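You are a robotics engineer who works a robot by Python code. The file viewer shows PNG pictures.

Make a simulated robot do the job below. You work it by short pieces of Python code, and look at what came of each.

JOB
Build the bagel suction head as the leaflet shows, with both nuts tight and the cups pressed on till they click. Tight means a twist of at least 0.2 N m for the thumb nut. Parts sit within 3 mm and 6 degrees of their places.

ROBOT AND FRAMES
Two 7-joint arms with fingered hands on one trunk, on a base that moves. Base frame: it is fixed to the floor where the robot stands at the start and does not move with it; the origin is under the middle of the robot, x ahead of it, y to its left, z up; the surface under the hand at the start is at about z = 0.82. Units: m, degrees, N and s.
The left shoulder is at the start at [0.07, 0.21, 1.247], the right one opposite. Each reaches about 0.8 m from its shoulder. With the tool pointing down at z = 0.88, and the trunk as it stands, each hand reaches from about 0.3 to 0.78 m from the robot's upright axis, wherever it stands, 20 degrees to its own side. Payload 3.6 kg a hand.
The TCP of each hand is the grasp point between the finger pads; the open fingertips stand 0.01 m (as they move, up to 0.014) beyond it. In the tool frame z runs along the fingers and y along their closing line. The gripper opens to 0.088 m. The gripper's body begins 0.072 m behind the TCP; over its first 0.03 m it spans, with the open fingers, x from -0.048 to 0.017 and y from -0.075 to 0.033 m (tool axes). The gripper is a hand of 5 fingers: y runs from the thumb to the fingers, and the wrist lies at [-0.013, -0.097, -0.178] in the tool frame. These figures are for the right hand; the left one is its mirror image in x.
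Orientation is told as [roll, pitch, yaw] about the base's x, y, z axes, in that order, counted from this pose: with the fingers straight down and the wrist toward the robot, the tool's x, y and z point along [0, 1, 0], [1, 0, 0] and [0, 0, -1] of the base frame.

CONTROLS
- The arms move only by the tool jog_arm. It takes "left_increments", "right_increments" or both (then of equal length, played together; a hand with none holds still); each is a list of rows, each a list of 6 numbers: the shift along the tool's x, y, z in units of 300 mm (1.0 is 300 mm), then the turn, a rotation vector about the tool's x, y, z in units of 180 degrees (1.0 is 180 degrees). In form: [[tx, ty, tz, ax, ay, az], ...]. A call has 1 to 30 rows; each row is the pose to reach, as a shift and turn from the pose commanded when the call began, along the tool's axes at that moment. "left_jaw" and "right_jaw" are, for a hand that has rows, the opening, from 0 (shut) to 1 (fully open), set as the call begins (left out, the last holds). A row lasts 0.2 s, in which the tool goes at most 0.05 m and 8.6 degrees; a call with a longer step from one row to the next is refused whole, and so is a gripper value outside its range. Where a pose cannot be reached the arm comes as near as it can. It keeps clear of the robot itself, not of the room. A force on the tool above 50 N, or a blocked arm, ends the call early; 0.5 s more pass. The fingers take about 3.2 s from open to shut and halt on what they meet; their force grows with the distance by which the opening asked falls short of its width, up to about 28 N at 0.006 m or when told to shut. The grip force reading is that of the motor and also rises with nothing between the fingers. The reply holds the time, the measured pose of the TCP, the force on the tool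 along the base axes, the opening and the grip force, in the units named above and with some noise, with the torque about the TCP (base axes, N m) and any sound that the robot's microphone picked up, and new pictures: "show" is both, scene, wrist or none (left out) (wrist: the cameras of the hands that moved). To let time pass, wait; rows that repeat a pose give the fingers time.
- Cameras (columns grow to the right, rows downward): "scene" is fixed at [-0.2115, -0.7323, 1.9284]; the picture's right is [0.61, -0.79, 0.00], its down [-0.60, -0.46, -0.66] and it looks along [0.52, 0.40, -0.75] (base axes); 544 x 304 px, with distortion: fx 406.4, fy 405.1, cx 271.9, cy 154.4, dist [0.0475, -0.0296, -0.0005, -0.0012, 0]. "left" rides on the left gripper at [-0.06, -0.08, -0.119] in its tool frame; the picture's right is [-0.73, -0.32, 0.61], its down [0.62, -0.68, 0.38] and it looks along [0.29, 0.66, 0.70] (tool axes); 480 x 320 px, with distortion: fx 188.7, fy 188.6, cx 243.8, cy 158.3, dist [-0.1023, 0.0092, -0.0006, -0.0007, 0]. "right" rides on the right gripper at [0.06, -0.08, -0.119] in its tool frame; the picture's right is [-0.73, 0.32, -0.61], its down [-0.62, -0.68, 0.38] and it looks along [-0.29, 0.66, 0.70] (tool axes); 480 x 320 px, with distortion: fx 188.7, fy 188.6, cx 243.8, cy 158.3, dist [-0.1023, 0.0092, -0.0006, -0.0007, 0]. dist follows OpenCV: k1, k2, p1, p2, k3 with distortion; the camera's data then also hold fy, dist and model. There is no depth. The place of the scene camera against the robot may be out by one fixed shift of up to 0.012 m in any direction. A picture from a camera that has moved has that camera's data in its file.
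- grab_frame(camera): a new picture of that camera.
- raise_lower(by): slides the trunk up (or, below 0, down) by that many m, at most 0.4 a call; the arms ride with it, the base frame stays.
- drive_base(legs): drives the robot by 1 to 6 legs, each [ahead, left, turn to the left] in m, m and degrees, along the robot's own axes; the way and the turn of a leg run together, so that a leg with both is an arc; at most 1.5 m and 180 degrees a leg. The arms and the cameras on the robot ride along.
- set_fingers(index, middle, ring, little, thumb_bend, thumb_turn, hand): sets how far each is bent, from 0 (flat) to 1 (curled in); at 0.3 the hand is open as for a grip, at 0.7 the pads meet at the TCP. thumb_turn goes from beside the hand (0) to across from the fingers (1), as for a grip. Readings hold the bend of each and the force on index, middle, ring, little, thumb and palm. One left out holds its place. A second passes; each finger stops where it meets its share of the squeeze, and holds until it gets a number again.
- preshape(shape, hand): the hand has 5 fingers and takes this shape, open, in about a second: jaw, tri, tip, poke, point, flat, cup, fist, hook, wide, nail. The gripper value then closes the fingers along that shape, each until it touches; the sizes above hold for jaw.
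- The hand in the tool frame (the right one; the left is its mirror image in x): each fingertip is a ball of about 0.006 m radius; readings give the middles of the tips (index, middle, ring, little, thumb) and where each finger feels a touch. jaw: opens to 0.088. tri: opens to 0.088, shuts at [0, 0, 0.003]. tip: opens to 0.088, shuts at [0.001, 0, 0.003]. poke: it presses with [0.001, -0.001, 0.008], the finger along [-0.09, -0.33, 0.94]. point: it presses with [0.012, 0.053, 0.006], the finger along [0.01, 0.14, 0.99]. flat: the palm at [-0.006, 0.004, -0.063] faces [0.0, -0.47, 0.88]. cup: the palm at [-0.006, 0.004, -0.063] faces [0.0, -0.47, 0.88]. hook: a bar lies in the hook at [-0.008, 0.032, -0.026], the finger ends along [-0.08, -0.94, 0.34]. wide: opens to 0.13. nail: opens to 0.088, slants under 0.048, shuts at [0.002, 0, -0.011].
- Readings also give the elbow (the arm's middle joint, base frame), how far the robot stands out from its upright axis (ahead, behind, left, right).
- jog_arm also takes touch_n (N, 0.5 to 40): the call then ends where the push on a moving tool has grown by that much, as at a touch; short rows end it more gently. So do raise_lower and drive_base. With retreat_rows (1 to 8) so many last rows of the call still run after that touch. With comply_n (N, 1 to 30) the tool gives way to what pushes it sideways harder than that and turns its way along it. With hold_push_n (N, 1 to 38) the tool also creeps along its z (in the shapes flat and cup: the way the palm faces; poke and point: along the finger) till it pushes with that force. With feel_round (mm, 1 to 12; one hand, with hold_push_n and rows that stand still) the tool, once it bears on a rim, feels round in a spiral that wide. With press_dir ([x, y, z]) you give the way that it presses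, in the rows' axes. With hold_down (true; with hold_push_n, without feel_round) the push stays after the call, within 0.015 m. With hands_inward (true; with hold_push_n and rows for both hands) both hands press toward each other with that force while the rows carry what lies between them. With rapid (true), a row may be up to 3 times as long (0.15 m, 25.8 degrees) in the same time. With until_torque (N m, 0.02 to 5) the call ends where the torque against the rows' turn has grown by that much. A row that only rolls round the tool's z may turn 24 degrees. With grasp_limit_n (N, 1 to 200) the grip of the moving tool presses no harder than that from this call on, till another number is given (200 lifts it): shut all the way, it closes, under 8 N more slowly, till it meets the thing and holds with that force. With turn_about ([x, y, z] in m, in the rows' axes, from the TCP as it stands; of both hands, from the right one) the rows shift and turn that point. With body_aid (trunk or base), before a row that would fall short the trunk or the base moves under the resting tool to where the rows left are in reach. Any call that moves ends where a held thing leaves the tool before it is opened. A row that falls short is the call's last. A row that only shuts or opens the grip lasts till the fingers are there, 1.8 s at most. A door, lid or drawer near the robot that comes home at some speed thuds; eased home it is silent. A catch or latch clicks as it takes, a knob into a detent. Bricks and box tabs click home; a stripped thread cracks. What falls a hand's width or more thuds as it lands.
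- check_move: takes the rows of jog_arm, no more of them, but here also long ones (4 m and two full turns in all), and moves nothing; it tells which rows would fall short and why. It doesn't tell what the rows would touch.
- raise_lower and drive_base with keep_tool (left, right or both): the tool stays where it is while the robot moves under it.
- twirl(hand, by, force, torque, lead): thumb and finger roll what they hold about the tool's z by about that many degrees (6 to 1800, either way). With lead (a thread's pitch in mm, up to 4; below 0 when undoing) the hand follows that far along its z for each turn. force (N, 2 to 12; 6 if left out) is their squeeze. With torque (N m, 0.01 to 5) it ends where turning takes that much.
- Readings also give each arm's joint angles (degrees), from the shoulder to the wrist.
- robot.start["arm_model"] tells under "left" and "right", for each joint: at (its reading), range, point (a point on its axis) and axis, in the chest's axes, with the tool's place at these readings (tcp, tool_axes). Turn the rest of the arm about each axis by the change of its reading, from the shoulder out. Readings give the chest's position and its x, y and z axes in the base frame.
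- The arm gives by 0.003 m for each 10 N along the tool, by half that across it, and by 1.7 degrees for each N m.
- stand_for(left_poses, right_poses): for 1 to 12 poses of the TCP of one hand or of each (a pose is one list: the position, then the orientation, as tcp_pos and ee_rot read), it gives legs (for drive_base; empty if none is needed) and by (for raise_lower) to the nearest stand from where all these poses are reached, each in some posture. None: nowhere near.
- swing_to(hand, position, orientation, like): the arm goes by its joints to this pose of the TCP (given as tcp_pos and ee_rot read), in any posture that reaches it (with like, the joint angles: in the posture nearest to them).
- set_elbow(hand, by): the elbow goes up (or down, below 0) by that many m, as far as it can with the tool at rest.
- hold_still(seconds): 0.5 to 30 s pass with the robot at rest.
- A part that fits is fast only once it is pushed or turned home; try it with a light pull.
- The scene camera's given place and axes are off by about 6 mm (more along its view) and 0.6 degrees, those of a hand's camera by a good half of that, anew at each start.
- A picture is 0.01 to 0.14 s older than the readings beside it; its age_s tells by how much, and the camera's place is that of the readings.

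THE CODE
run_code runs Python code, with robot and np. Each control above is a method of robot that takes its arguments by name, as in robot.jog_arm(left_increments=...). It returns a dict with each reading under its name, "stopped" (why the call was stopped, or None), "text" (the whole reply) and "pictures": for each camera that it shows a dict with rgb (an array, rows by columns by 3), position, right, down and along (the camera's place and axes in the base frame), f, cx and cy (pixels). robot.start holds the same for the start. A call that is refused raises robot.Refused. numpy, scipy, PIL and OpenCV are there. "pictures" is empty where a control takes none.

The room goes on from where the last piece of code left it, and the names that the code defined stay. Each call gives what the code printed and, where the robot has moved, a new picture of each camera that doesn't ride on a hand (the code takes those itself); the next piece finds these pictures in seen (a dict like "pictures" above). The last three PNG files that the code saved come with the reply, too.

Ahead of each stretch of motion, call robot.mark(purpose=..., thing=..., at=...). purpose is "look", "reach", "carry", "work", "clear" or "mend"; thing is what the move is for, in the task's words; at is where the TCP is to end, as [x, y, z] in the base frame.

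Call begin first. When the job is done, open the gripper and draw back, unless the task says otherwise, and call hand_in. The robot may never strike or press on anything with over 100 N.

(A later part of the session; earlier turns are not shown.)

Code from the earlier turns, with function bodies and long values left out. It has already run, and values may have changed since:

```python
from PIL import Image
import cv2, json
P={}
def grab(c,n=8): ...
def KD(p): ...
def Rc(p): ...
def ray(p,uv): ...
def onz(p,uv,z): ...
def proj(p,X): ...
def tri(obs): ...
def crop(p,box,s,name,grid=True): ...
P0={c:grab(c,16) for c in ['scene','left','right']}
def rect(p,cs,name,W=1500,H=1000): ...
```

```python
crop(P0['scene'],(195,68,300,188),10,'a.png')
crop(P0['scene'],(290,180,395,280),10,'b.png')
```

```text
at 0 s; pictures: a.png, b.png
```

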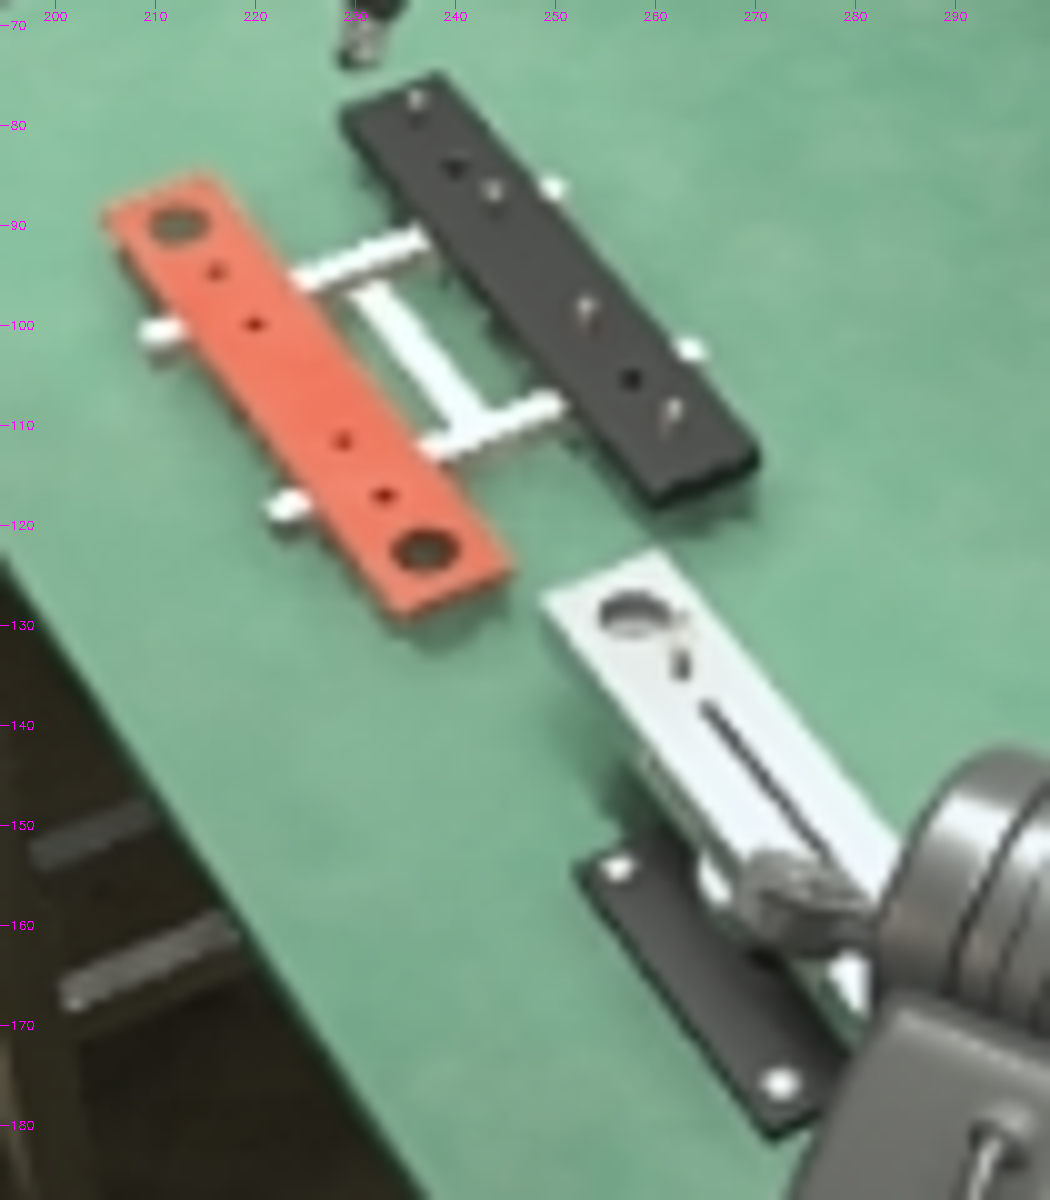

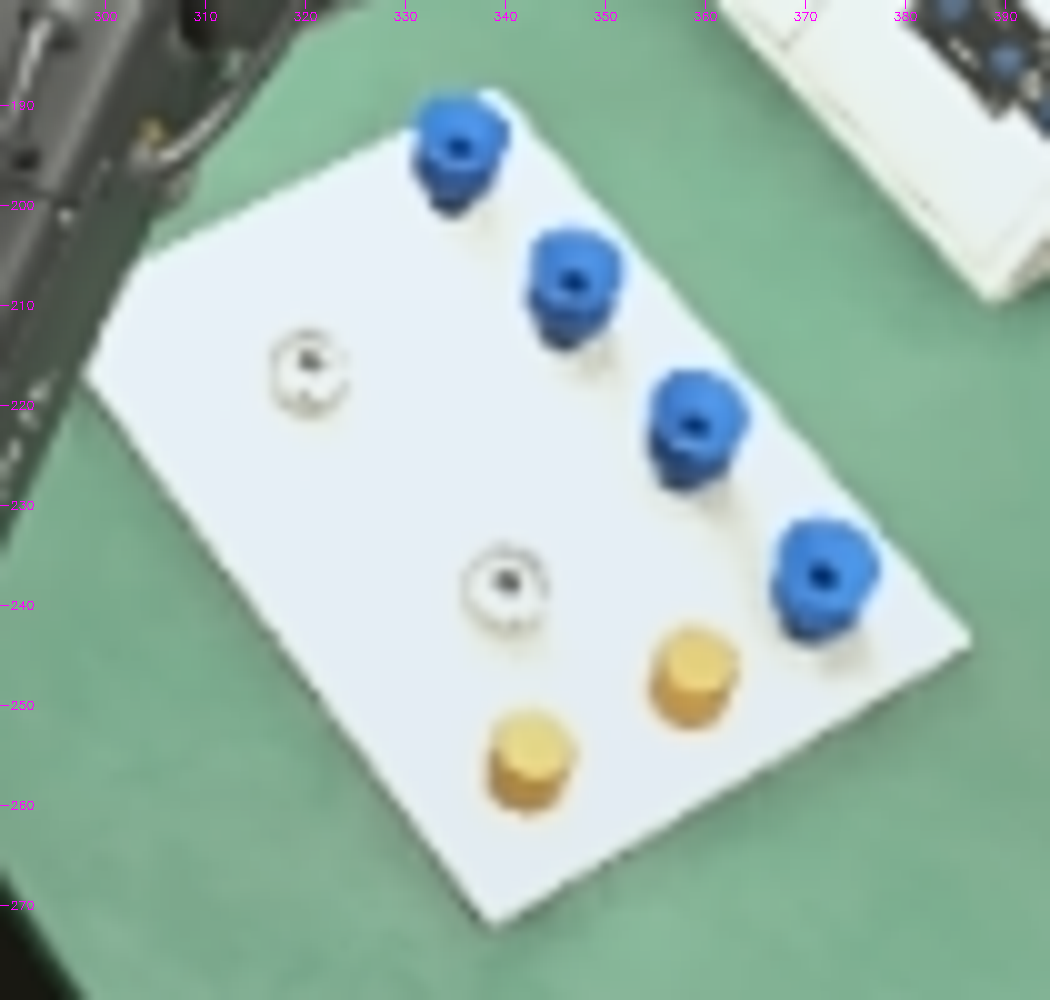

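```python
np.set_printoptions(precision=4,suppress=True,linewidth=160)
def cc(x0,y0,s): return lambda X,Y:(x0+X/s-.5,y0+Y/s-.5)
ra=cc(30,0,9); la=cc(220,150,6); rb=cc(120,135,9); sa=cc(195,68,10); sb=cc(290,180,10)
OBS={ # name: list of (image key, uv)
'bodyNL':[('R0',ra(388,262)),('L0',la(647,453)),('S0',sa(541,598))],
'bodyFL':[('R0',ra(584,261)),('L0',la(615,309)),('S0',sa(655,549))],
'bodyFR':[('R0',ra(1049,1049)),('L0',la(1537,69))],
'pockL':[('R0',ra(519,324)),('L0',la(706,366)),('S0',sa(635,614))],
'pockR':[('R0',ra(902,993)),('L0',la(1487,183))],
'slotL':[('R0',ra(598,464)),('L0',la(865,331)),('S0',sa(704,704))],
'slotR':[('R0',ra(804,825)),('L0',la(1295,233))],
'boltL':[('R0',ra(445,660)),('L0',la(925,469)),('S0',sa(618,867))],
'boltR':[('R0',ra(628,999)),('L0',la(1299,396)),('S0',sa(780,1083))],
'gBigR':[('R0',ra(270,202)),('L0',la(454,503)),('S0',sa(425,550))],
'gStudR':[('R0',ra(232,124)),('L0',la(379,513)),('S0',sa(384,495))],
'gAirR':[('R0',ra(195,49)),('L0',la(308,523)),('S0',sa(343,441))],
'pStudR':[('R0',ra(607,108)),('L0',la(342,265)),('S0',sa(631,379))],
'pNip4':[('R0',ra(654,148)),('L0',la(399,240)),('S0',sa(674,408))],
'studLb':[('R0',ra(573,420)),('L0',la(812,340)),('S0',sa(681,672))],
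'studRb':[('R0',ra(835,878)),('L0',la(1354,213))],
'studLt':[('R0',ra(584,325)),('L0',la(803,325)),('S0',sa(680,620))],
'studRt':[('R0',ra(855,797)),('L0',la(1376,186))],
'nut1':[('R0',rb(418,406)),('S0',sb(310,360))],
'nut2':[('R0',rb(636,689)),('S0',sb(507,581))],
'fil1':[('R0',rb(668,906)),('S0',sb(535,745))],
'fil2':[('R0',rb(828,775)),('S0',sb(697,659))],
'cup1':[('R0',rb(615,143)),('S0',sb(462,131))],
'cup2':[('R0',rb(731,317)),('S0',sb(577,266))],
'cup3':[('R0',rb(847,492)),('S0',sb(700,410))],
'cup4':[('R0',rb(962,667)),('S0',sb(828,561))],
'matNR':[('R0',rb(598,1107)),('S0',sb(494,928))],
'matFR':[('R0',rb(1036,690)),('S0',sb(973,639))],
'matFL':[('R0',rb(616,63)),('S0',sb(493,87))],
}
IM={'R0':P0['right'],'L0':P0['left'],'S0':P0['scene']}
for k,o in OBS.items():
    print(k,*tri([(IM[i],uv) for i,uv in o]), tri([(IM[i],uv) for i,uv in o[:2]])[0])
```

```text
bodyNL [ 0.5466 -0.0519  0.9071] [5.2, 1.9, 5.9] [ 0.5476 -0.0524  0.901 ]
bodyFL [ 0.5921 -0.0691  0.9061] [5.5, 1.5, 6.7] [ 0.5942 -0.0701  0.8996]
bodyFR [ 0.4901 -0.3168  0.9065] [0.0, 0.0] [ 0.4901 -0.3168  0.9065]
pockL [ 0.5588 -0.0841  0.9087] [5.0, 1.5, 5.9] [ 0.5599 -0.0845  0.9022]
pockR [ 0.4763 -0.2849  0.9055] [0.6, 0.6] [ 0.4763 -0.2849  0.9055]
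slotL [ 0.5401 -0.1302  0.909 ] [4.8, 0.8, 5.3] [ 0.5413 -0.1312  0.9028]
slotR [ 0.4953 -0.2396  0.9059] [0.6, 0.6] [ 0.4953 -0.2396  0.9059]
boltL [ 0.505  -0.119   0.8487] [4.8, 0.6, 5.0] [ 0.5062 -0.12    0.8425]
boltR [ 0.4624 -0.2222  0.8496] [3.8, 0.2, 3.7] [ 0.4631 -0.2236  0.8442]
gBigR [0.5825 0.0359 0.8501] [5.3, 2.2, 7.0] [0.5837 0.0354 0.844 ]
gStudR [0.5959 0.0681 0.8494] [5.2, 2.6, 7.3] [0.5968 0.0674 0.8437]
gAirR [0.6095 0.1012 0.8481] [5.2, 3.0, 7.6] [0.61   0.1003 0.8428]
pStudR [0.6965 0.0279 0.8584] [5.2, 2.7, 7.6] [0.6985 0.0274 0.8519]
pNip4 [ 0.6826 -0.0048  0.8713] [5.5, 2.4, 7.6] [ 0.6851 -0.0053  0.8643]
studLb [ 0.5465 -0.1155  0.9091] [5.5, 1.0, 6.3] [ 0.5479 -0.1165  0.9019]
studRb [ 0.49   -0.2543  0.9055] [0.0, 0.0] [ 0.49   -0.2543  0.9055]
studLt [ 0.5451 -0.1167  0.9382] [4.6, 1.2, 5.2] [ 0.5462 -0.1177  0.933 ]
studRt [ 0.4897 -0.2538  0.9347] [0.7, 0.7] [ 0.4897 -0.2538  0.9347]
nut1 [ 0.4185 -0.4371  0.8668] [0.9, 0.9] [ 0.4185 -0.4371  0.8668]
nut2 [ 0.3932 -0.5232  0.8603] [0.8, 0.8] [ 0.3932 -0.5232  0.8603]
fil1 [ 0.3514 -0.5573  0.8621] [0.8, 0.8] [ 0.3514 -0.5573  0.8621]
fil2 [ 0.4029 -0.5804  0.8621] [1.5, 1.5] [ 0.4029 -0.5804  0.8621]
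cup1 [ 0.5062 -0.4345  0.8851] [2.5, 2.5] [ 0.5062 -0.4345  0.8851]
cup2 [ 0.4871 -0.488   0.8812] [2.1, 2.1] [ 0.4871 -0.488   0.8812]
cup3 [ 0.4674 -0.5426  0.8772] [2.0, 2.0] [ 0.4674 -0.5426  0.8772]
cup4 [ 0.4455 -0.597   0.8759] [2.1, 2.1] [ 0.4455 -0.597   0.8759]
matNR [ 0.3078 -0.5733  0.8387] [0.8, 0.8] [ 0.3078 -0.5733  0.8387]
matFR [ 0.4713 -0.6391  0.8404] [1.4, 1.4] [ 0.4713 -0.6391  0.8404]
matFL [ 0.5562 -0.4219  0.8448] [2.0, 2.0] [ 0.5562 -0.4219  0.8448]
at 0 s; pictures: none, as the robot has not moved
```

```python
from scipy.spatial.transform import Rotation as Rot, Slerp
r=robot.grab_frame(camera='right'); print(r.keys()); print(r['text'])
for i in range(5):
    p=robot.grab_frame(camera='right')['pictures']['right']; print(p['position'],p['right'],p['along'])
R0=np.array([[0,1,0],[1,0,0],[0,0,-1.]]).T
def Rm(e): return Rot.from_euler('xyz',e,degrees=True).as_matrix()@R0
def eul(R): return Rot.from_matrix(R@R0.T).as_euler('xyz',degrees=True)
S=robot.start
CMD={h:(np.array(S[h+'_tcp_pos']),Rm(S[h+'_ee_rot'])) for h in ['left','right']}
def row(h,p,R):
    p0,Ra=CMD[h]
    return list(map(float,np.r_[Ra.T@(np.array(p)-p0)/0.3,Rot.from_matrix(Ra.T@R).as_rotvec()/np.pi]))
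Y=-22.5
for h,ps in [('right',[[.35,-.557,.93],[.35,-.557,.85],[.4,-.58,.85],[.4,-.5,1.0],[.56,-.085,.96],[.56,-.085,.92],[.476,-.285,.92]]),('left',[[.625,.137,.95],[.625,.137,.845],[.727,.097,.85],[.7,.097,.97],[.518,-.185,.97],[.518,-.185,.91]])]:
    r=robot.check_move(**{h+'_increments':[row(h,p,Rm([0,0,Y])) for p in ps]}); print(r['text'])
```

```text
dict_keys(['stopped', 'text', 'taken', 'pictures'])
taken
[ 0.2356 -0.4138  1.2772] [ 0.3239 -0.7264  0.6062] [ 0.6563 -0.289  -0.697 ]
[ 0.2356 -0.4138  1.2772] [ 0.3239 -0.7264  0.6062] [ 0.6563 -0.289  -0.697 ]
[ 0.2356 -0.4138  1.2772] [ 0.3239 -0.7264  0.6062] [ 0.6563 -0.289  -0.697 ]
[ 0.2356 -0.4138  1.2772] [ 0.3239 -0.7264  0.6062] [ 0.6563 -0.289  -0.697 ]
[ 0.2356 -0.4138  1.2772] [ 0.3239 -0.7264  0.6062] [ 0.6563 -0.289  -0.697 ]
every row is in reach
right fingertips at the last pose, as now bent (base frame): [[0.522, -0.298, 0.92], [0.518, -0.311, 0.919], [0.513, -0.324, 0.922], [0.506, -0.335, 0.938], [0.429, -0.265, 0.921]]
left hand would fall short: row 3 (row 3: the arm is stretched; short by 0.015 m and 0.0 degrees; another posture of the arm reaches the last pose; with body_aid the robot looks for a place from which the rows are in reach)
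left fingertips at the last pose, as now bent (base frame): [[0.561, -0.207, 0.908], [0.567, -0.194, 0.907], [0.572, -0.181, 0.91], [0.575, -0.169, 0.926], [0.471, -0.164, 0.909]]
at 0 s; pictures: scene
```

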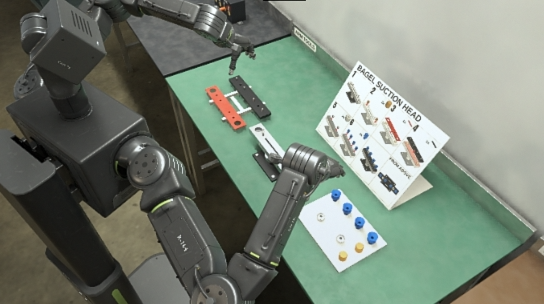

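```python
RP=[[.35,-.557,.96],[.35,-.557,.845],[.4,-.58,.85],[.445,-.597,.86],[.5,-.43,.86],[.4,-.5,1.02],[.56,-.085,1.0],[.56,-.085,.91],[.476,-.285,.91],[.476,-.285,1.0]]
LP=[[.625,.137,.98],[.625,.137,.84],[.727,.097,.84],[.7,.097,.97],[.518,-.185,.99],[.518,-.185,.90]]
print(robot.stand_for(left_poses=[p+[0,0,Y] for p in LP],right_poses=[p+[0,0,Y] for p in RP])['text'])
for dz in [.06,.09,.12]:
  for h,ps in [('right',RP),('left',LP)]:
    r=robot.check_move(**{h+'_increments':[row(h,np.array(p)+[0,0,dz],Rm([0,0,Y])) for p in ps]}); print(dz,h,r['text'].split('\n')[0])
print(r.keys())
```

```text
legs: [[0.15, 0.075, 0.0], [0.0, 0.0, -15.0]]
by: -0.1
0.06 right right hand would fall short: row 7, 8, 9 (row 7: joint 1, 2 at its end (1 is at the shoulder); short by 0.057 m and 0.0 degrees; another posture of the arm reaches the last pose; with body_aid the robot looks for a place from which the rows are in reach)
0.06 left every row is in reach
0.09 right right hand would fall short: row 7, 8, 9 (row 7: the arm would meet the other arm; short by 0.094 m and 0.0 degrees; another posture of the arm reaches the last pose; with body_aid the robot looks for a place from which the rows are in reach)
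0.09 left every row is in reach
0.12 right right hand would fall short: row 7, 8, 9 (row 7: joint 1, 6 at its end (1 is at the shoulder); short by 0.345 m and 0.0 degrees; another posture of the arm reaches the last pose; with body_aid the robot looks for a place from which the rows are in reach)
0.12 left every row is in reach
dict_keys(['stopped', 'text', 'every row is in reach', 'left fingertips at the last pose, as now bent (base frame)', 'pictures'])
at 0 s; pictures: scene
```

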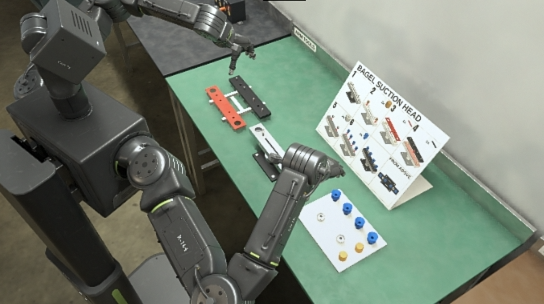

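```python
from scipy.optimize import least_squares, minimize
AM=S['arm_model']
CH=np.array(S['chest position']); CA=np.array(S['chest axes']).T
def fk(h,q,ch=None,ca=None,pts=False):
    ch=CH if ch is None else np.array(ch); ca=CA if ca is None else ca
    m=AM[h]; R=np.eye(3); t=np.zeros(3); L=[]
    for i in range(7):
        a=np.array(m['axis'][i]); a=a/np.linalg.norm(a); p=np.array(m['point'][i])
        L.append(ch+ca@(R@p+t))
        Ri=Rot.from_rotvec(a*np.radians(q[i]-m['at'][i])).as_matrix()
        t=t+R@(p-Ri@p); R=R@Ri
    out=ch+ca@(R@np.array(m['tcp'])+t), ca@R@np.array(m['tool_axes']).T
    return (*out,L) if pts else out
for h in AM: print(fk(h,S[h+'_joint angles'])[0],S[h+'_tcp_pos'])
def ik(h,p,R,q0,dz=0):
    rg=np.array(AM[h]['range']); mid=rg.mean(1); half=(rg[:,1]-rg[:,0])/2
    def f(q):
        pp,RR=fk(h,q,CH+[0,0,dz])
        return np.r_[(pp-p)*1000,Rot.from_matrix(RR.T@R).as_rotvec()*200,2*((q-mid)/half)**4]
    s=least_squares(f,np.clip(q0,rg[:,0]+.5,rg[:,1]-.5),bounds=(rg[:,0],rg[:,1]),max_nfev=60)
    return s.x,np.linalg.norm(s.fun[:6]),np.minimum(s.x-rg[:,0],rg[:,1]-s.x).min()
for dz in [0,-.06]:
  for h,ps in [('right',RP),('left',LP)]:
    q=np.array(S[h+'_joint angles'])
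    for p in ps:
        q,e,m=ik(h,np.array(p),Rm([0,0,Y]),q,dz); print(dz,h,p,q.round(0),round(e,1),round(m),fk(h,q,CH+[0,0,dz],pts=True)[2][3].round(2))
```

```text
[ 0.5298 -0.0547  1.191 ] [0.5317, -0.0588, 1.1897]
[ 0.3129 -0.4709  1.1606] [0.3153, -0.4739, 1.1575]
0 right [0.35, -0.557, 0.96] [-41.  52.  47. 111.  54. -63.  16.] 0.0 18 [-0.03 -0.46  1.1 ]
0 right [0.35, -0.557, 0.845] [-29.  42.  32.  99.  45. -53.   7.] 0.0 28 [-0.02 -0.43  1.04]
0 right [0.4, -0.58, 0.85] [-22.  55.  19.  88.  50. -46.  13.] 0.0 35 [ 0.03 -0.47  1.08]
0 right [0.445, -0.597, 0.86] [ -7.  70.  -8.  77.  60. -36.  21.] 0.0 45 [ 0.09 -0.5   1.14]
0 right [0.5, -0.43, 0.86] [ 31.  70. -56.  97.  34. -49.  66.] 0.0 32 [ 0.15 -0.49  1.15]
0 right [0.4, -0.5, 1.02] [ 36. 108. -57. 118.  61. -39.  57.] 0.0 26 [ 0.04 -0.51  1.32]
0 right [0.56, -0.085, 1.0] [ 109.   19. -127.  100.   64.  -67.  113.] 0.0 14 [ 0.36 -0.29  1.33]
0 right [0.56, -0.085, 0.91] [  93.   19. -123.   94.   50.  -68.  115.] 0.0 13 [ 0.37 -0.29  1.24]
0 right [0.476, -0.285, 0.91] [  76.   65. -106.  119.   30.  -68.   97.] 0.0 13 [ 0.22 -0.47  1.2 ]
0 right [0.476, -0.285, 1.0] [ 101.   67. -117.  126.   45.  -72.   93.] 0.0 9 [ 0.21 -0.48  1.26]
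0 left [0.625, 0.137, 0.98] [ 79.  38. -89.  85.  63. -50.  33.] 0.0 31 [0.32 0.38 1.2 ]
0 left [0.625, 0.137, 0.84] [ 55.  30. -74.  70.  48. -43.  23.] 0.0 38 [0.3  0.34 1.09]
0 left [0.727, 0.097, 0.84] [ 65.  -1. -62.  11.  68. -32. -17.] 16.2 9 [0.35 0.18 1.13]
0 left [0.7, 0.097, 0.97] [ 77.  20. -84.  55.  69. -48.  16.] 0.0 33 [0.36 0.29 1.18]
0 left [0.518, -0.185, 0.99] [  89.   -8. -104.   75.   56.  -61.   74.] 0.0 15 [0.37 0.14 1.24]
0 left [0.518, -0.185, 0.9] [ 71.  -9. -98.  67.  39. -60.  69.] 0.0 14 [0.35 0.14 1.15]
-0.06 right [0.35, -0.557, 0.96] [-46.  57.  58. 114.  61. -69.  18.] 0.0 12 [-0.03 -0.48  1.07]
-0.06 right [0.35, -0.557, 0.845] [-35.  47.  39. 106.  49. -58.  12.] 0.0 23 [-0.02 -0.45  1.02]
-0.06 right [0.4, -0.58, 0.85] [-28.  59.  28.  95.  53. -53.  16.] 0.0 28 [ 0.02 -0.48  1.05]
-0.06 right [0.445, -0.597, 0.86] [-18.  75.   7.  84.  63. -42.  22.] 0.0 39 [ 0.07 -0.51  1.11]
-0.06 right [0.5, -0.43, 0.86] [ 53.  78. -75. 103.  41. -51.  67.] 0.0 30 [ 0.15 -0.5   1.14]
-0.06 right [0.4, -0.5, 1.02] [ 38. 113. -50. 119.  73. -45.  49.] 0.0 25 [ 0.02 -0.5   1.28]
-0.06 right [0.56, -0.085, 1.0] [ 118.   19. -127.  102.   73.  -67.  109.] 0.0 14 [ 0.34 -0.29  1.31]
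-0.06 right [0.56, -0.085, 0.91] [ 104.   19. -126.   98.   59.  -67.  114.] 0.0 14 [ 0.36 -0.29  1.24]
-0.06 right [0.476, -0.285, 0.91] [  93.   67. -114.  124.   40.  -71.   94.] 0.0 10 [ 0.22 -0.48  1.18]
-0.06 right [0.476, -0.285, 1.0] [ 118.   67. -124.  128.   56.  -74.   89.] 0.0 7 [ 0.2  -0.48  1.24]
-0.06 left [0.625, 0.137, 0.98] [ 89.  39. -94.  88.  70. -53.  33.] 0.0 28 [0.33 0.38 1.18]
-0.06 left [0.625, 0.137, 0.84] [ 65.  35. -81.  78.  54. -46.  29.] 0.0 35 [0.31 0.36 1.08]
-0.06 left [0.727, 0.097, 0.84] [ 71.   1. -71.  16.  75. -40. -12.] 0.3 14 [0.36 0.19 1.1 ]
-0.06 left [0.7, 0.097, 0.97] [ 86.  22. -89.  58.  76. -51.  18.] 0.0 30 [0.37 0.3  1.16]
-0.06 left [0.518, -0.185, 0.99] [ 100.   -8. -105.   77.   67.  -61.   74.] 0.0 15 [0.37 0.14 1.23]
-0.06 left [0.518, -0.185, 0.9] [  84.   -8. -103.   73.   51.  -61.   74.] 0.0 15 [0.37 0.14 1.15]
at 0 s; pictures: none, as the robot has not moved
```

```python
for dz in [-.10]:
  for yaw in [-22.5,0,15]:
    q=np.array(S['right_joint angles'])
    for p in RP:
        q,e,m=ik('right',np.array(p),Rm([0,0,yaw]),q,dz); print(dz,yaw,p,q.round(0),round(e,1),round(m),fk('right',q,CH+[0,0,dz],pts=True)[2][3].round(2))
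  q=np.array(S['left_joint angles'])
  for p in LP+[[.727,.097,.852]]:
        q,e,m=ik('left',np.array(p),Rm([0,0,Y]),q,dz); print(dz,'L',p,q.round(0),round(e,1),round(m))
# leaflet corners
for nm,a,b in [('TL',(358,60.5),(239.5,3)),('BL',(315.5,129),(165.5,65.3)),('BR',(390,209.5),(235,172.3))]:
    print(nm,tri([(IM['S0'],a),(IM['R0'],b)]))
```

```text
-0.1 -22.5 [0.35, -0.557, 0.96] [-50.  60.  65. 115.  65. -73.  19.] 0.0 8 [-0.02 -0.49  1.05]
-0.1 -22.5 [0.35, -0.557, 0.845] [-39.  51.  45. 110.  53. -62.  15.] 0.0 19 [-0.03 -0.46  1.  ]
-0.1 -22.5 [0.4, -0.58, 0.85] [-32.  62.  35.  98.  56. -57.  17.] 0.0 24 [ 0.02 -0.49  1.02]
-0.1 -22.5 [0.445, -0.597, 0.86] [-22.  74.  19.  88.  64. -50.  20.] 0.0 31 [ 0.07 -0.51  1.07]
-0.1 -22.5 [0.5, -0.43, 0.86] [ 43.  79. -58. 107.  46. -58.  61.] 0.0 23 [ 0.14 -0.51  1.1 ]
-0.1 -22.5 [0.4, -0.5, 1.02] [ 37. 115. -43. 118.  81. -48.  44.] 0.0 26 [ 0.02 -0.5   1.25]
-0.1 -22.5 [0.56, -0.085, 1.0] [ 124.   19. -127.  101.   79.  -67.  105.] 0.0 14 [ 0.33 -0.29  1.3 ]
-0.1 -22.5 [0.56, -0.085, 0.91] [ 110.   19. -127.  100.   65.  -67.  112.] 0.0 14 [ 0.35 -0.29  1.23]
-0.1 -22.5 [0.476, -0.285, 0.91] [ 104.   67. -119.  127.   47.  -72.   92.] 0.0 9 [ 0.21 -0.48  1.17]
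-0.1 -22.5 [0.476, -0.285, 1.0] [ 128.   66. -127.  127.   63.  -75.   86.] 0.0 6 [ 0.2  -0.48  1.22]
-0.1 0 [0.35, -0.557, 0.96] [-49.  61.  66. 107.  82. -71. -11.] 0.0 10 [-0.02 -0.49  1.06]
-0.1 0 [0.35, -0.557, 0.845] [-39.  53.  46. 102.  73. -61. -18.] 0.0 20 [-0.02 -0.47  1.  ]
-0.1 0 [0.4, -0.58, 0.85] [-31.  64.  35.  90.  78. -56. -18.] 0.0 25 [ 0.03 -0.49  1.03]
-0.1 0 [0.445, -0.597, 0.86] [-18.  76.  15.  79.  90. -48. -20.] 0.0 33 [ 0.08 -0.51  1.08]
-0.1 0 [0.5, -0.43, 0.86] [ 30.  80. -43. 102.  63. -45.  27.] 0.0 36 [ 0.12 -0.51  1.1 ]
-0.1 0 [0.4, -0.5, 1.02] [ 50. 112. -53. 111.  99. -48.   5.] 0.0 33 [ 0.01 -0.5   1.22]
-0.1 0 [0.56, -0.085, 1.0] [ 115.   31. -116.  105.   70.  -62.   82.] 0.0 19 [ 0.33 -0.34  1.25]
-0.1 0 [0.56, -0.085, 0.91] [ 101.   31. -114.  104.   55.  -62.   87.] 0.0 19 [ 0.34 -0.35  1.19]
-0.1 0 [0.476, -0.285, 0.91] [ 82.  76. -93. 125.  50. -61.  61.] 0.0 19 [ 0.17 -0.5   1.13]
-0.1 0 [0.476, -0.285, 1.0] [ 110.   76. -105.  126.   66.  -67.   56.] 0.0 14 [ 0.17 -0.5   1.17]
-0.1 15 [0.35, -0.557, 0.96] [-50.  64.  66. 100.  93. -73. -30.] 0.0 8 [-0.01 -0.5   1.07]
-0.1 15 [0.35, -0.557, 0.845] [-40.  57.  46.  95.  87. -62. -38.] 0.0 19 [-0.01 -0.48  1.02]
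-0.1 15 [0.4, -0.58, 0.85] [-30.  69.  32.  83.  95. -57. -40.] 0.0 24 [ 0.04 -0.5   1.05]
-0.1 15 [0.445, -0.597, 0.86] [ -5.  80.  -1.  70. 108. -52. -45.] 0.0 29 [ 0.09 -0.51  1.09]
-0.1 15 [0.5, -0.43, 0.86] [ 33.  80. -46.  97.  81. -42.  -1.] 0.0 39 [ 0.13 -0.51  1.1 ]
-0.1 15 [0.4, -0.5, 1.02] [ 54. 109. -55. 105. 112. -52. -19.] 0.0 29 [ 0.02 -0.51  1.21]
-0.1 15 [0.56, -0.085, 1.0] [ 108.   37. -108.  105.   70.  -59.   62.] 0.0 22 [ 0.32 -0.37  1.22]
-0.1 15 [0.56, -0.085, 0.91] [  93.   37. -104.  104.   55.  -58.   66.] 0.0 23 [ 0.33 -0.37  1.15]
-0.1 15 [0.476, -0.285, 0.91] [ 71.  78. -81. 122.  60. -53.  38.] 0.0 22 [ 0.16 -0.5   1.12]
-0.1 15 [0.476, -0.285, 1.0] [ 99.  79. -94. 123.  75. -61.  34.] 0.0 20 [ 0.16 -0.5   1.16]
-0.1 L [0.625, 0.137, 0.98] [ 96.  39. -97.  88.  76. -54.  32.] 0.0 27
-0.1 L [0.625, 0.137, 0.84] [ 72.  37. -86.  82.  58. -48.  32.] 0.0 33
-0.1 L [0.727, 0.097, 0.84] [ 74.   9. -76.  32.  72. -45.   0.] 0.0 30
-0.1 L [0.7, 0.097, 0.97] [ 91.  22. -93.  59.  81. -53.  18.] 0.0 28
-0.1 L [0.518, -0.185, 0.99] [ 106.   -8. -106.   77.   74.  -61.   72.] 0.0 15
-0.1 L [0.518, -0.185, 0.9] [  91.   -8. -105.   76.   58.  -61.   74.] 0.0 15
-0.1 L [0.727, 0.097, 0.852] [ 75.  10. -77.  35.  72. -46.   2.] 0.0 33
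TL (array([ 0.9007, -0.2601,  1.0819]), [4.1, 4.1])
BL (array([ 0.7758, -0.1939,  0.8048]), [4.5, 4.5])
BR (array([ 0.5885, -0.592 ,  0.8333]), [4.0, 4.0])
at 0 s; pictures: none, as the robot has not moved
```

```python
ST=dict(S); LOG=[]
def upd(r):
    for k,v in r.items():
        if k not in('pictures',): ST[k]=v
    for h in ['left','right']:
        if h+'_tcp_pos' in r: CMD[h]=(np.array(r[h+'_tcp_pos']),Rm(r[h+'_ee_rot']))
    LOG.append({k:v for k,v in r.items() if k!='pictures'})
    return r
KNOWN=set(S.keys())
def show(r,h,tips=False):
    print('t',r.get('time'),'stopped:',r.get('stopped'))
    ks=['tcp_pos','ee_rot','force','torque','gripper_width','gripper_force','finger forces','joint angles']+(['fingertips','bend'] if tips else [])
    for hh in ([h] if isinstance(h,str) else h):
        print(' ',hh,'; '.join(f"{k}={r.get(hh+'_'+k)}" for k in ks))
    ex={k:v for k,v in r.items() if k not in KNOWN}
    if ex: print('  extra',ex)
POSE={'R0':CMD['right'],'L0':CMD['left']}
def snap(c,key,n=8):
    IM[key]=grab(c,n)
    if c!='scene': POSE[key]=CMD[c]
    return IM[key]
def full(key,name,s=3):
    a=IM[key]['rgb']; Image.fromarray(a).resize((a.shape[1]*s,a.shape[0]*s),Image.BICUBIC).save(name)
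robot.mark(purpose='reach',thing='first brass filter',at=[0.351,-0.557,0.86])
r=upd(robot.raise_lower(by=-0.08)); show(r,['left','right'])
snap('left','L1');snap('right','R1')
r=upd(robot.preshape(shape='tri',hand='right')); show(r,'right',True)
full('L1','a.png');full('R1','b.png')
```

```text
t 1.5 stopped: None
  left tcp_pos=[0.5314, -0.058, 1.1092]; ee_rot=[0.1, 0.1, 0.0]; force=[0.5, 0.3, -0.2]; torque=[0.02, 0.02, 0.01]; gripper_width=0.0877; gripper_force=0.1; finger forces=[0.1, 0.1, 0.1, 0.1, 0.0, 0.1]; joint angles=[114.8, 10.4, -97.4, 91.5, 77.6, -81.0, 82.9]
  right tcp_pos=[0.3154, -0.4745, 1.0793]; ee_rot=[0.1, 0.1, 0.0]; force=[0.3, -0.2, 0.5]; torque=[0.01, -0.03, 0.01]; gripper_width=0.0877; gripper_force=0.1; finger forces=[0.0, 0.1, 0.0, 0.0, 0.1, 0.0]; joint angles=[-66.1, 61.6, 95.2, 126.0, 91.3, -81.2, 7.8]
t 2.4 stopped: None
  right tcp_pos=[0.3153, -0.4743, 1.0789]; ee_rot=[0.1, 0.1, 0.0]; force=[-0.9, 0.0, -0.1]; torque=[-0.01, -0.03, -0.02]; gripper_width=0.0867; gripper_force=0.1; finger forces=[0.2, 0.1, 0.0, 0.1, 0.0, 0.0]; joint angles=[-66.1, 61.5, 95.1, 126.0, 91.3, -81.1, 7.8]; fingertips=[[0.007, 0.0498, 0.0022], [-0.0074, 0.05, 0.0026], [-0.0207, -0.0067, -0.043], [-0.0306, -0.0071, -0.0463], [-0.0006, -0.0506, 0.0019]]; bend=[0.31, 0.3, 0.92, 0.92, 0.3, 0.97]
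at 2 s; pictures: scene, a.png, b.png
```

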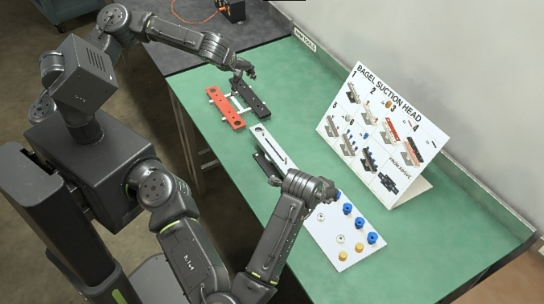

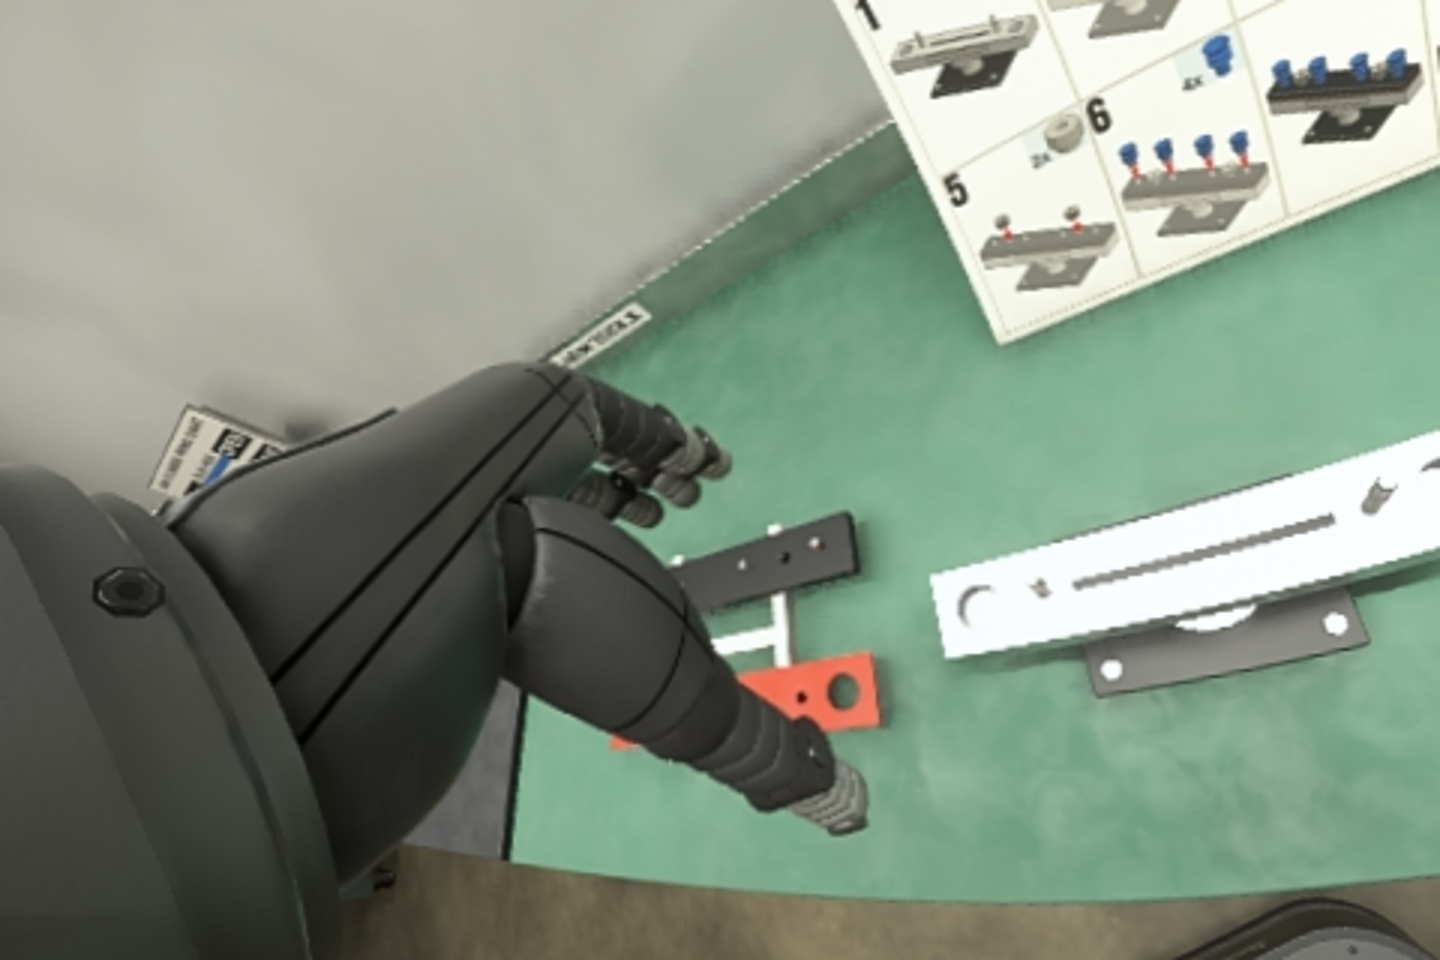

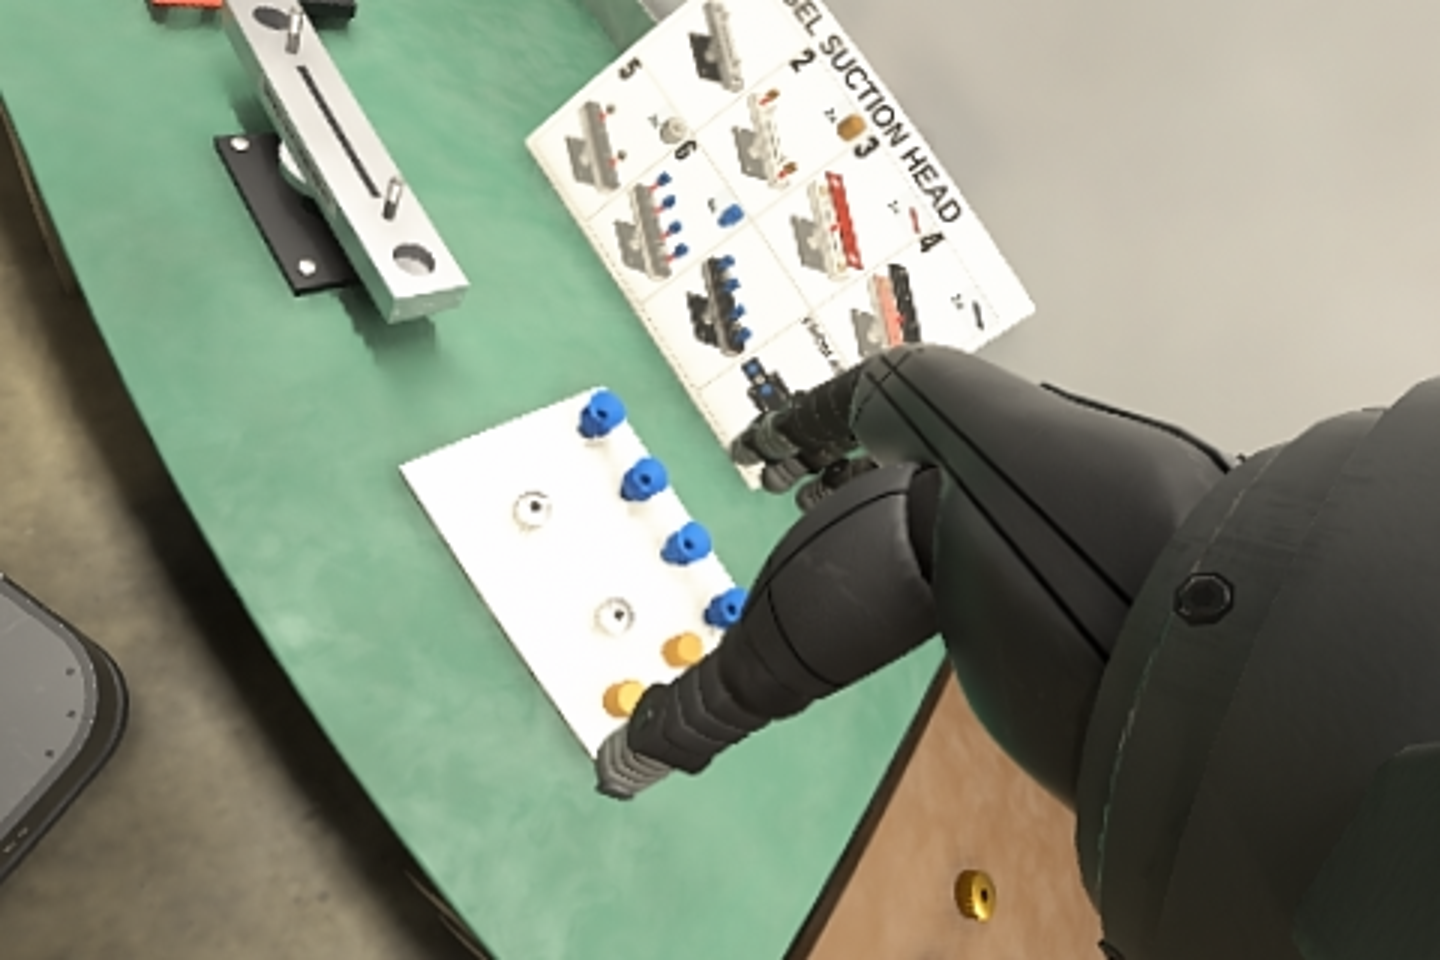

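```python
from scipy.interpolate import PchipInterpolator
def mkpath(h,wps,blend=0.02):
    p0,Ra=CMD[h]
    ps=[p0]+[np.array(w[0],float) for w in wps]; Rs=[Ra]+[w[1] for w in wps]
    d=[max(np.linalg.norm(ps[i+1]-ps[i]),np.degrees(Rot.from_matrix(Rs[i].T@Rs[i+1]).magnitude())*0.0058,1e-5) for i in range(len(wps))]
    s=np.r_[0,np.cumsum(d)]; L=s[-1]; ps=np.array(ps); sl=Slerp(s,Rot.from_matrix(Rs))
    def lin(t): return np.array([np.interp(t,s,ps[:,k]) for k in range(3)])
    def at(u):
        t=min(max(u,0),1)*L; b=min(blend,t,L-t)
        return lin(np.linspace(t-b,t+b,15)).mean(1), sl(min(t,L)).as_matrix()
    return at,L
def prof(n):
    v=np.array([min(1,(i+.7)/2.5,(n-i-.4)/3) for i in range(n)]); return np.cumsum(v)/v.sum()
def plan(step=0.045,blend=0.02,nmin=1,**W):
    pa={h:mkpath(h,w,blend) for h,w in W.items()}; L=max(x[1] for x in pa.values())
    n=nmin
    while np.diff(np.r_[0,prof(n)]).max()*L>step: n+=1
    return {h+'_increments':[row(h,*pa[h][0](u)) for u in prof(n)] for h in pa}
def go(left=None,right=None,step=0.045,blend=0.02,nmin=1,check=True,quiet=False,tips=False,**kw):
    W={h:w for h,w in(('left',left),('right',right)) if w}
    rows=plan(step,blend,nmin,**W)
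    if check:
        c=robot.check_move(**rows)
        if 'every row is in reach' not in c['text']: print('NOT MOVED',c['text']); raise RuntimeError('reach')
    r=upd(robot.jog_arm(**rows,**kw))
    if not quiet: show(r,list(W),tips)
    return r
robot.mark(purpose='reach',thing='first brass filter',at=[0.351,-0.557,0.86])
r=go(right=[([.351,-.557,.925],Rm([0,0,-20]))],left=[([.6255,.137,.98],Rm([0,0,Y]))],right_jaw=0.55,left_jaw=0.85,tips=True)
snap('left','L2');snap('right','R2');snap('scene','S2')
full('L2','a.png');full('R2','b.png')
```

```text
t 5.7 stopped: None
  left tcp_pos=[0.6243, 0.1389, 0.9804]; ee_rot=[-0.1, 0.0, -22.3]; force=[-0.3, 0.0, -0.3]; torque=[-0.01, 0.0, -0.03]; gripper_width=0.0729; gripper_force=0.0; finger forces=[0.1, 0.0, 0.1, 0.0, 0.0, 0.0]; joint angles=[102.6, 38.6, -110.0, 89.0, 79.2, -45.8, 35.7]; fingertips=[[-0.0052, 0.0429, 0.0034], [0.0092, 0.0426, 0.0033], [0.0231, 0.0435, -0.0005], [0.0354, 0.0437, -0.0141], [0.0006, -0.0444, 0.0021]]; bend=[0.37, 0.36, 0.36, 0.36, 0.37, 0.98]
  right tcp_pos=[0.3507, -0.5559, 0.9256]; ee_rot=[0.3, 0.0, -19.9]; force=[-0.6, 0.2, -0.2]; torque=[0.02, 0.03, 0.01]; gripper_width=0.0482; gripper_force=0.0; finger forces=[0.1, 0.0, 0.0, 0.0, 0.0, 0.1]; joint angles=[-46.7, 56.0, 56.3, 113.3, 61.5, -66.5, 15.1]; fingertips=[[0.0068, 0.0296, 0.0035], [-0.0066, 0.0299, 0.0028], [-0.0212, -0.0064, -0.0466], [-0.0313, -0.0068, -0.0515], [0.0004, -0.0306, 0.0033]]; bend=[0.48, 0.48, 0.95, 0.96, 0.48, 1.0]
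  extra {"left joints allow a turn about the tool's z of": [70.0, -100.0], "right joints allow a turn about the tool's z of": [40.0, -80.0]}
at 6 s; pictures: scene, a.png, b.png
```

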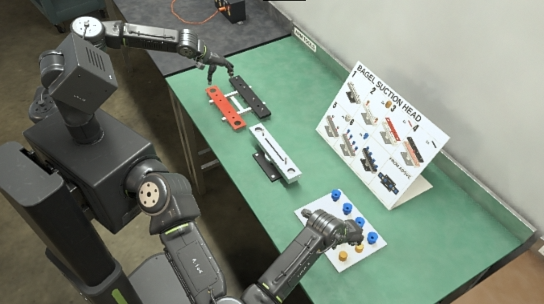

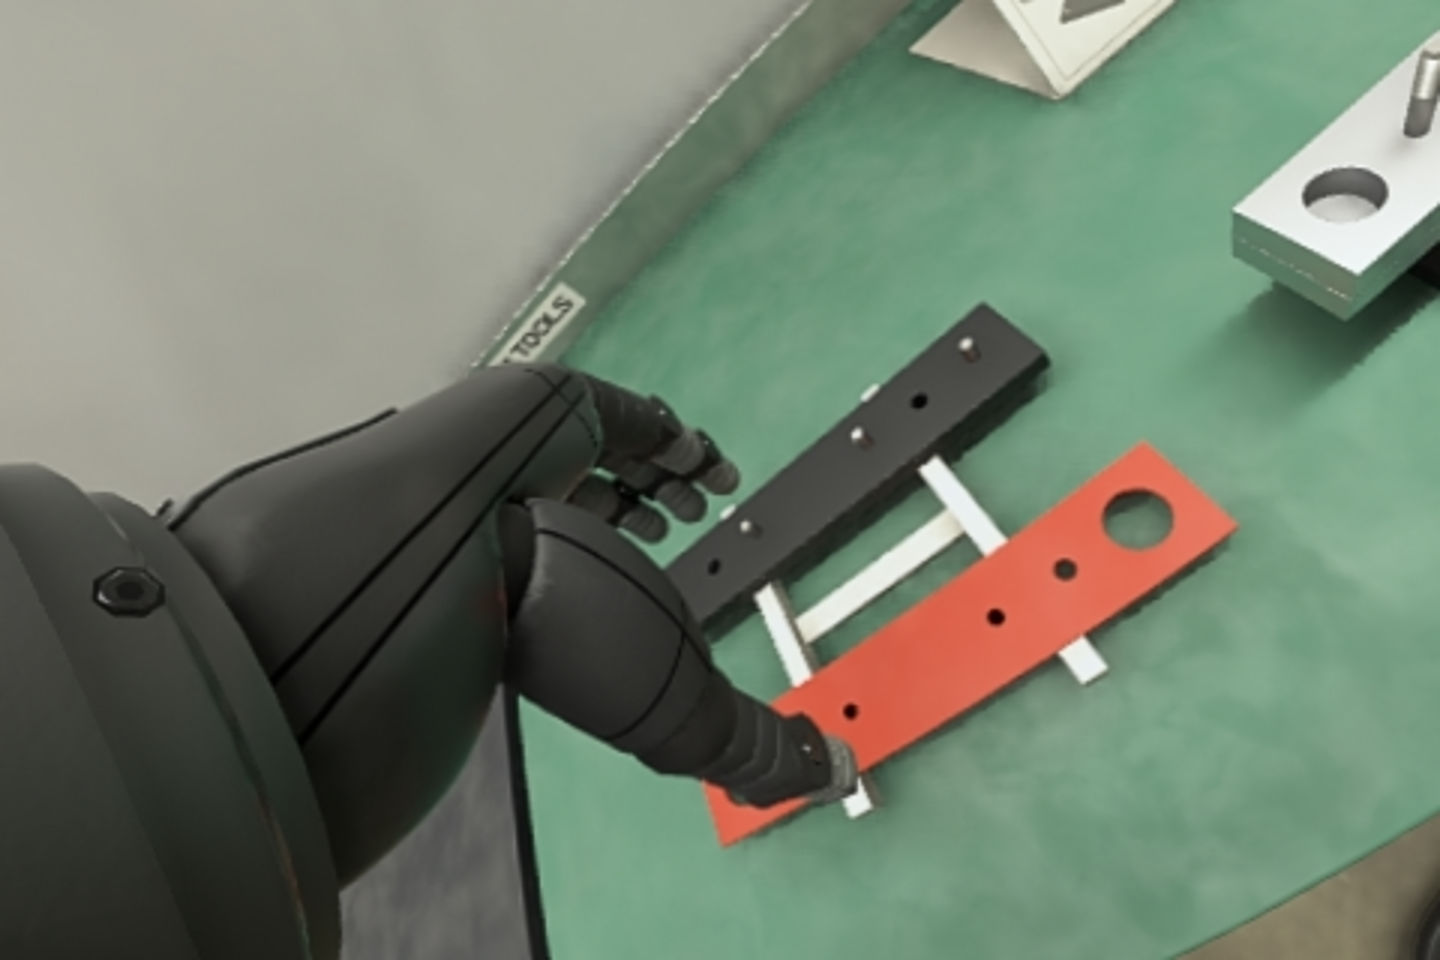

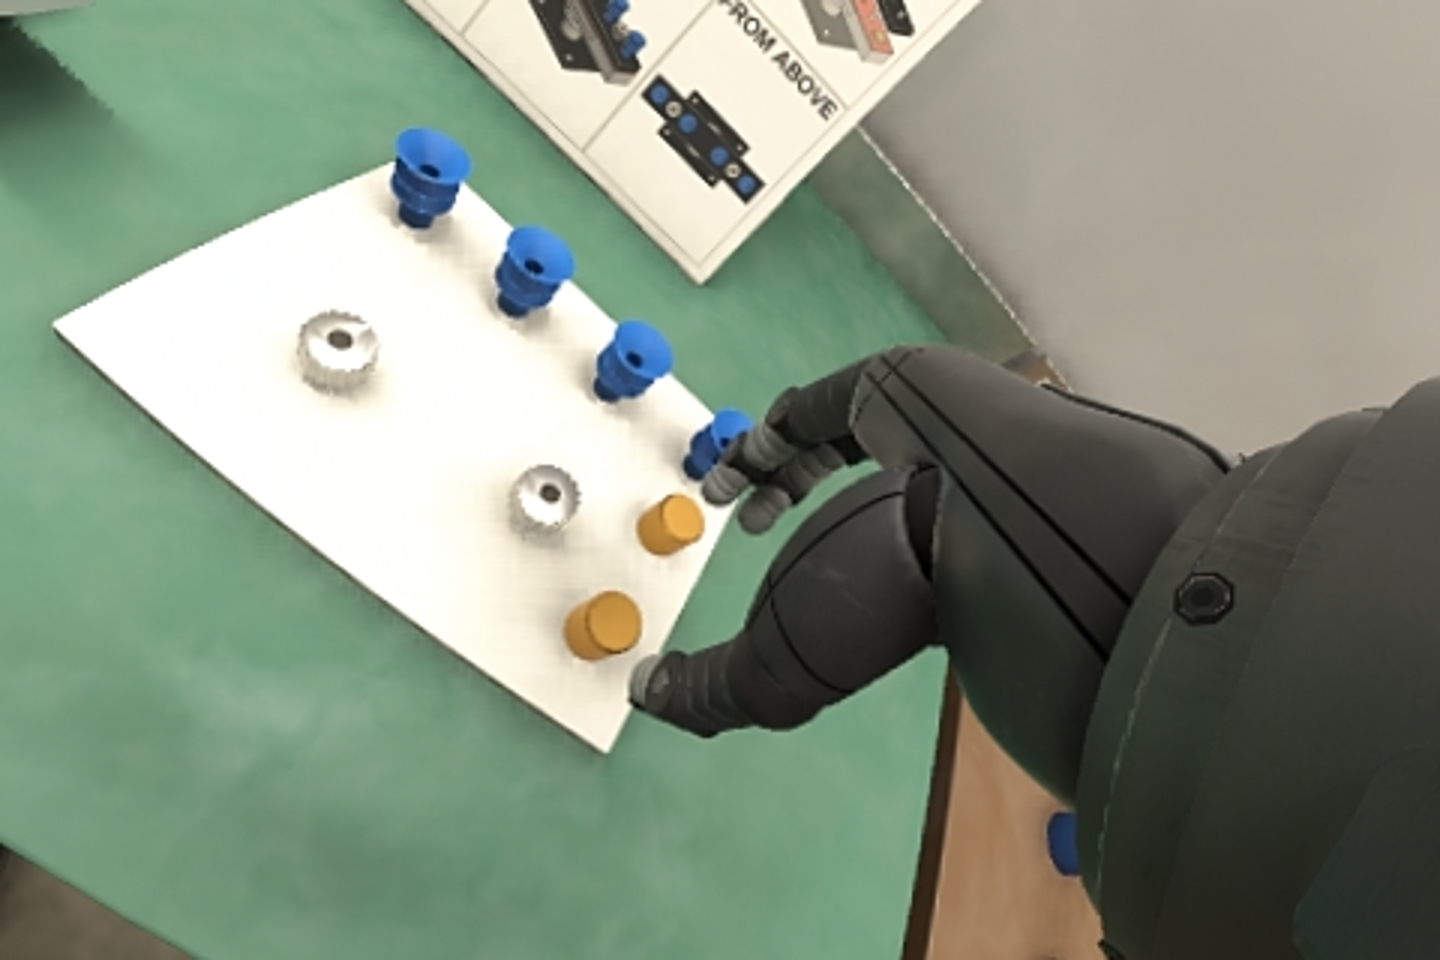

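```python
crop(IM['R2'],(90,30,270,260),6,'a.png')
crop(IM['L2'],(220,90,420,290),6,'b.png')
crop(IM['L2'],(400,5,480,115),10,'c.png')
for k in ['R0','R1','R2','L0','L1','L2']:
    p,R=POSE[k]; print(k,R.T@(IM[k]['position']-p),(Rc(IM[k])@R).ravel())
print(ST['chest position'],ST['chest axes'],ST['robot x, y, heading'])
```

```text
R0 [ 0.0603 -0.0799 -0.1195] [-0.7253  0.3228 -0.608  -0.6243 -0.6807  0.3832 -0.2902  0.6575  0.6953]
R1 [ 0.0595 -0.0813 -0.1176] [-0.727   0.3209 -0.607  -0.6223 -0.6815  0.3851 -0.2901  0.6577  0.6951]
R2 [ 0.0595 -0.0806 -0.1179] [-0.7237  0.3246 -0.6089 -0.6254 -0.6816  0.3799 -0.2916  0.6558  0.6964]
L0 [-0.0601 -0.08   -0.1186] [-0.7275 -0.3211  0.6064  0.6221 -0.6815  0.3854  0.2895  0.6575  0.6957]
L1 [-0.0611 -0.0794 -0.1182] [-0.727  -0.3213  0.6069  0.6223 -0.682   0.3842  0.2905  0.6569  0.6958]
L2 [-0.0621 -0.079  -0.1191] [-0.7252 -0.323   0.6081  0.6244 -0.6805  0.3834  0.29    0.6577  0.6952]
[0.0023, -0.0015, 1.1674] [[1.0, 0.0, -0.0019], [0.0, 1.0, 0.0009], [0.0019, -0.0009, 1.0]] [-0.0011, -0.0008, 0.1]
at 6 s; pictures: a.png, b.png, c.png
```

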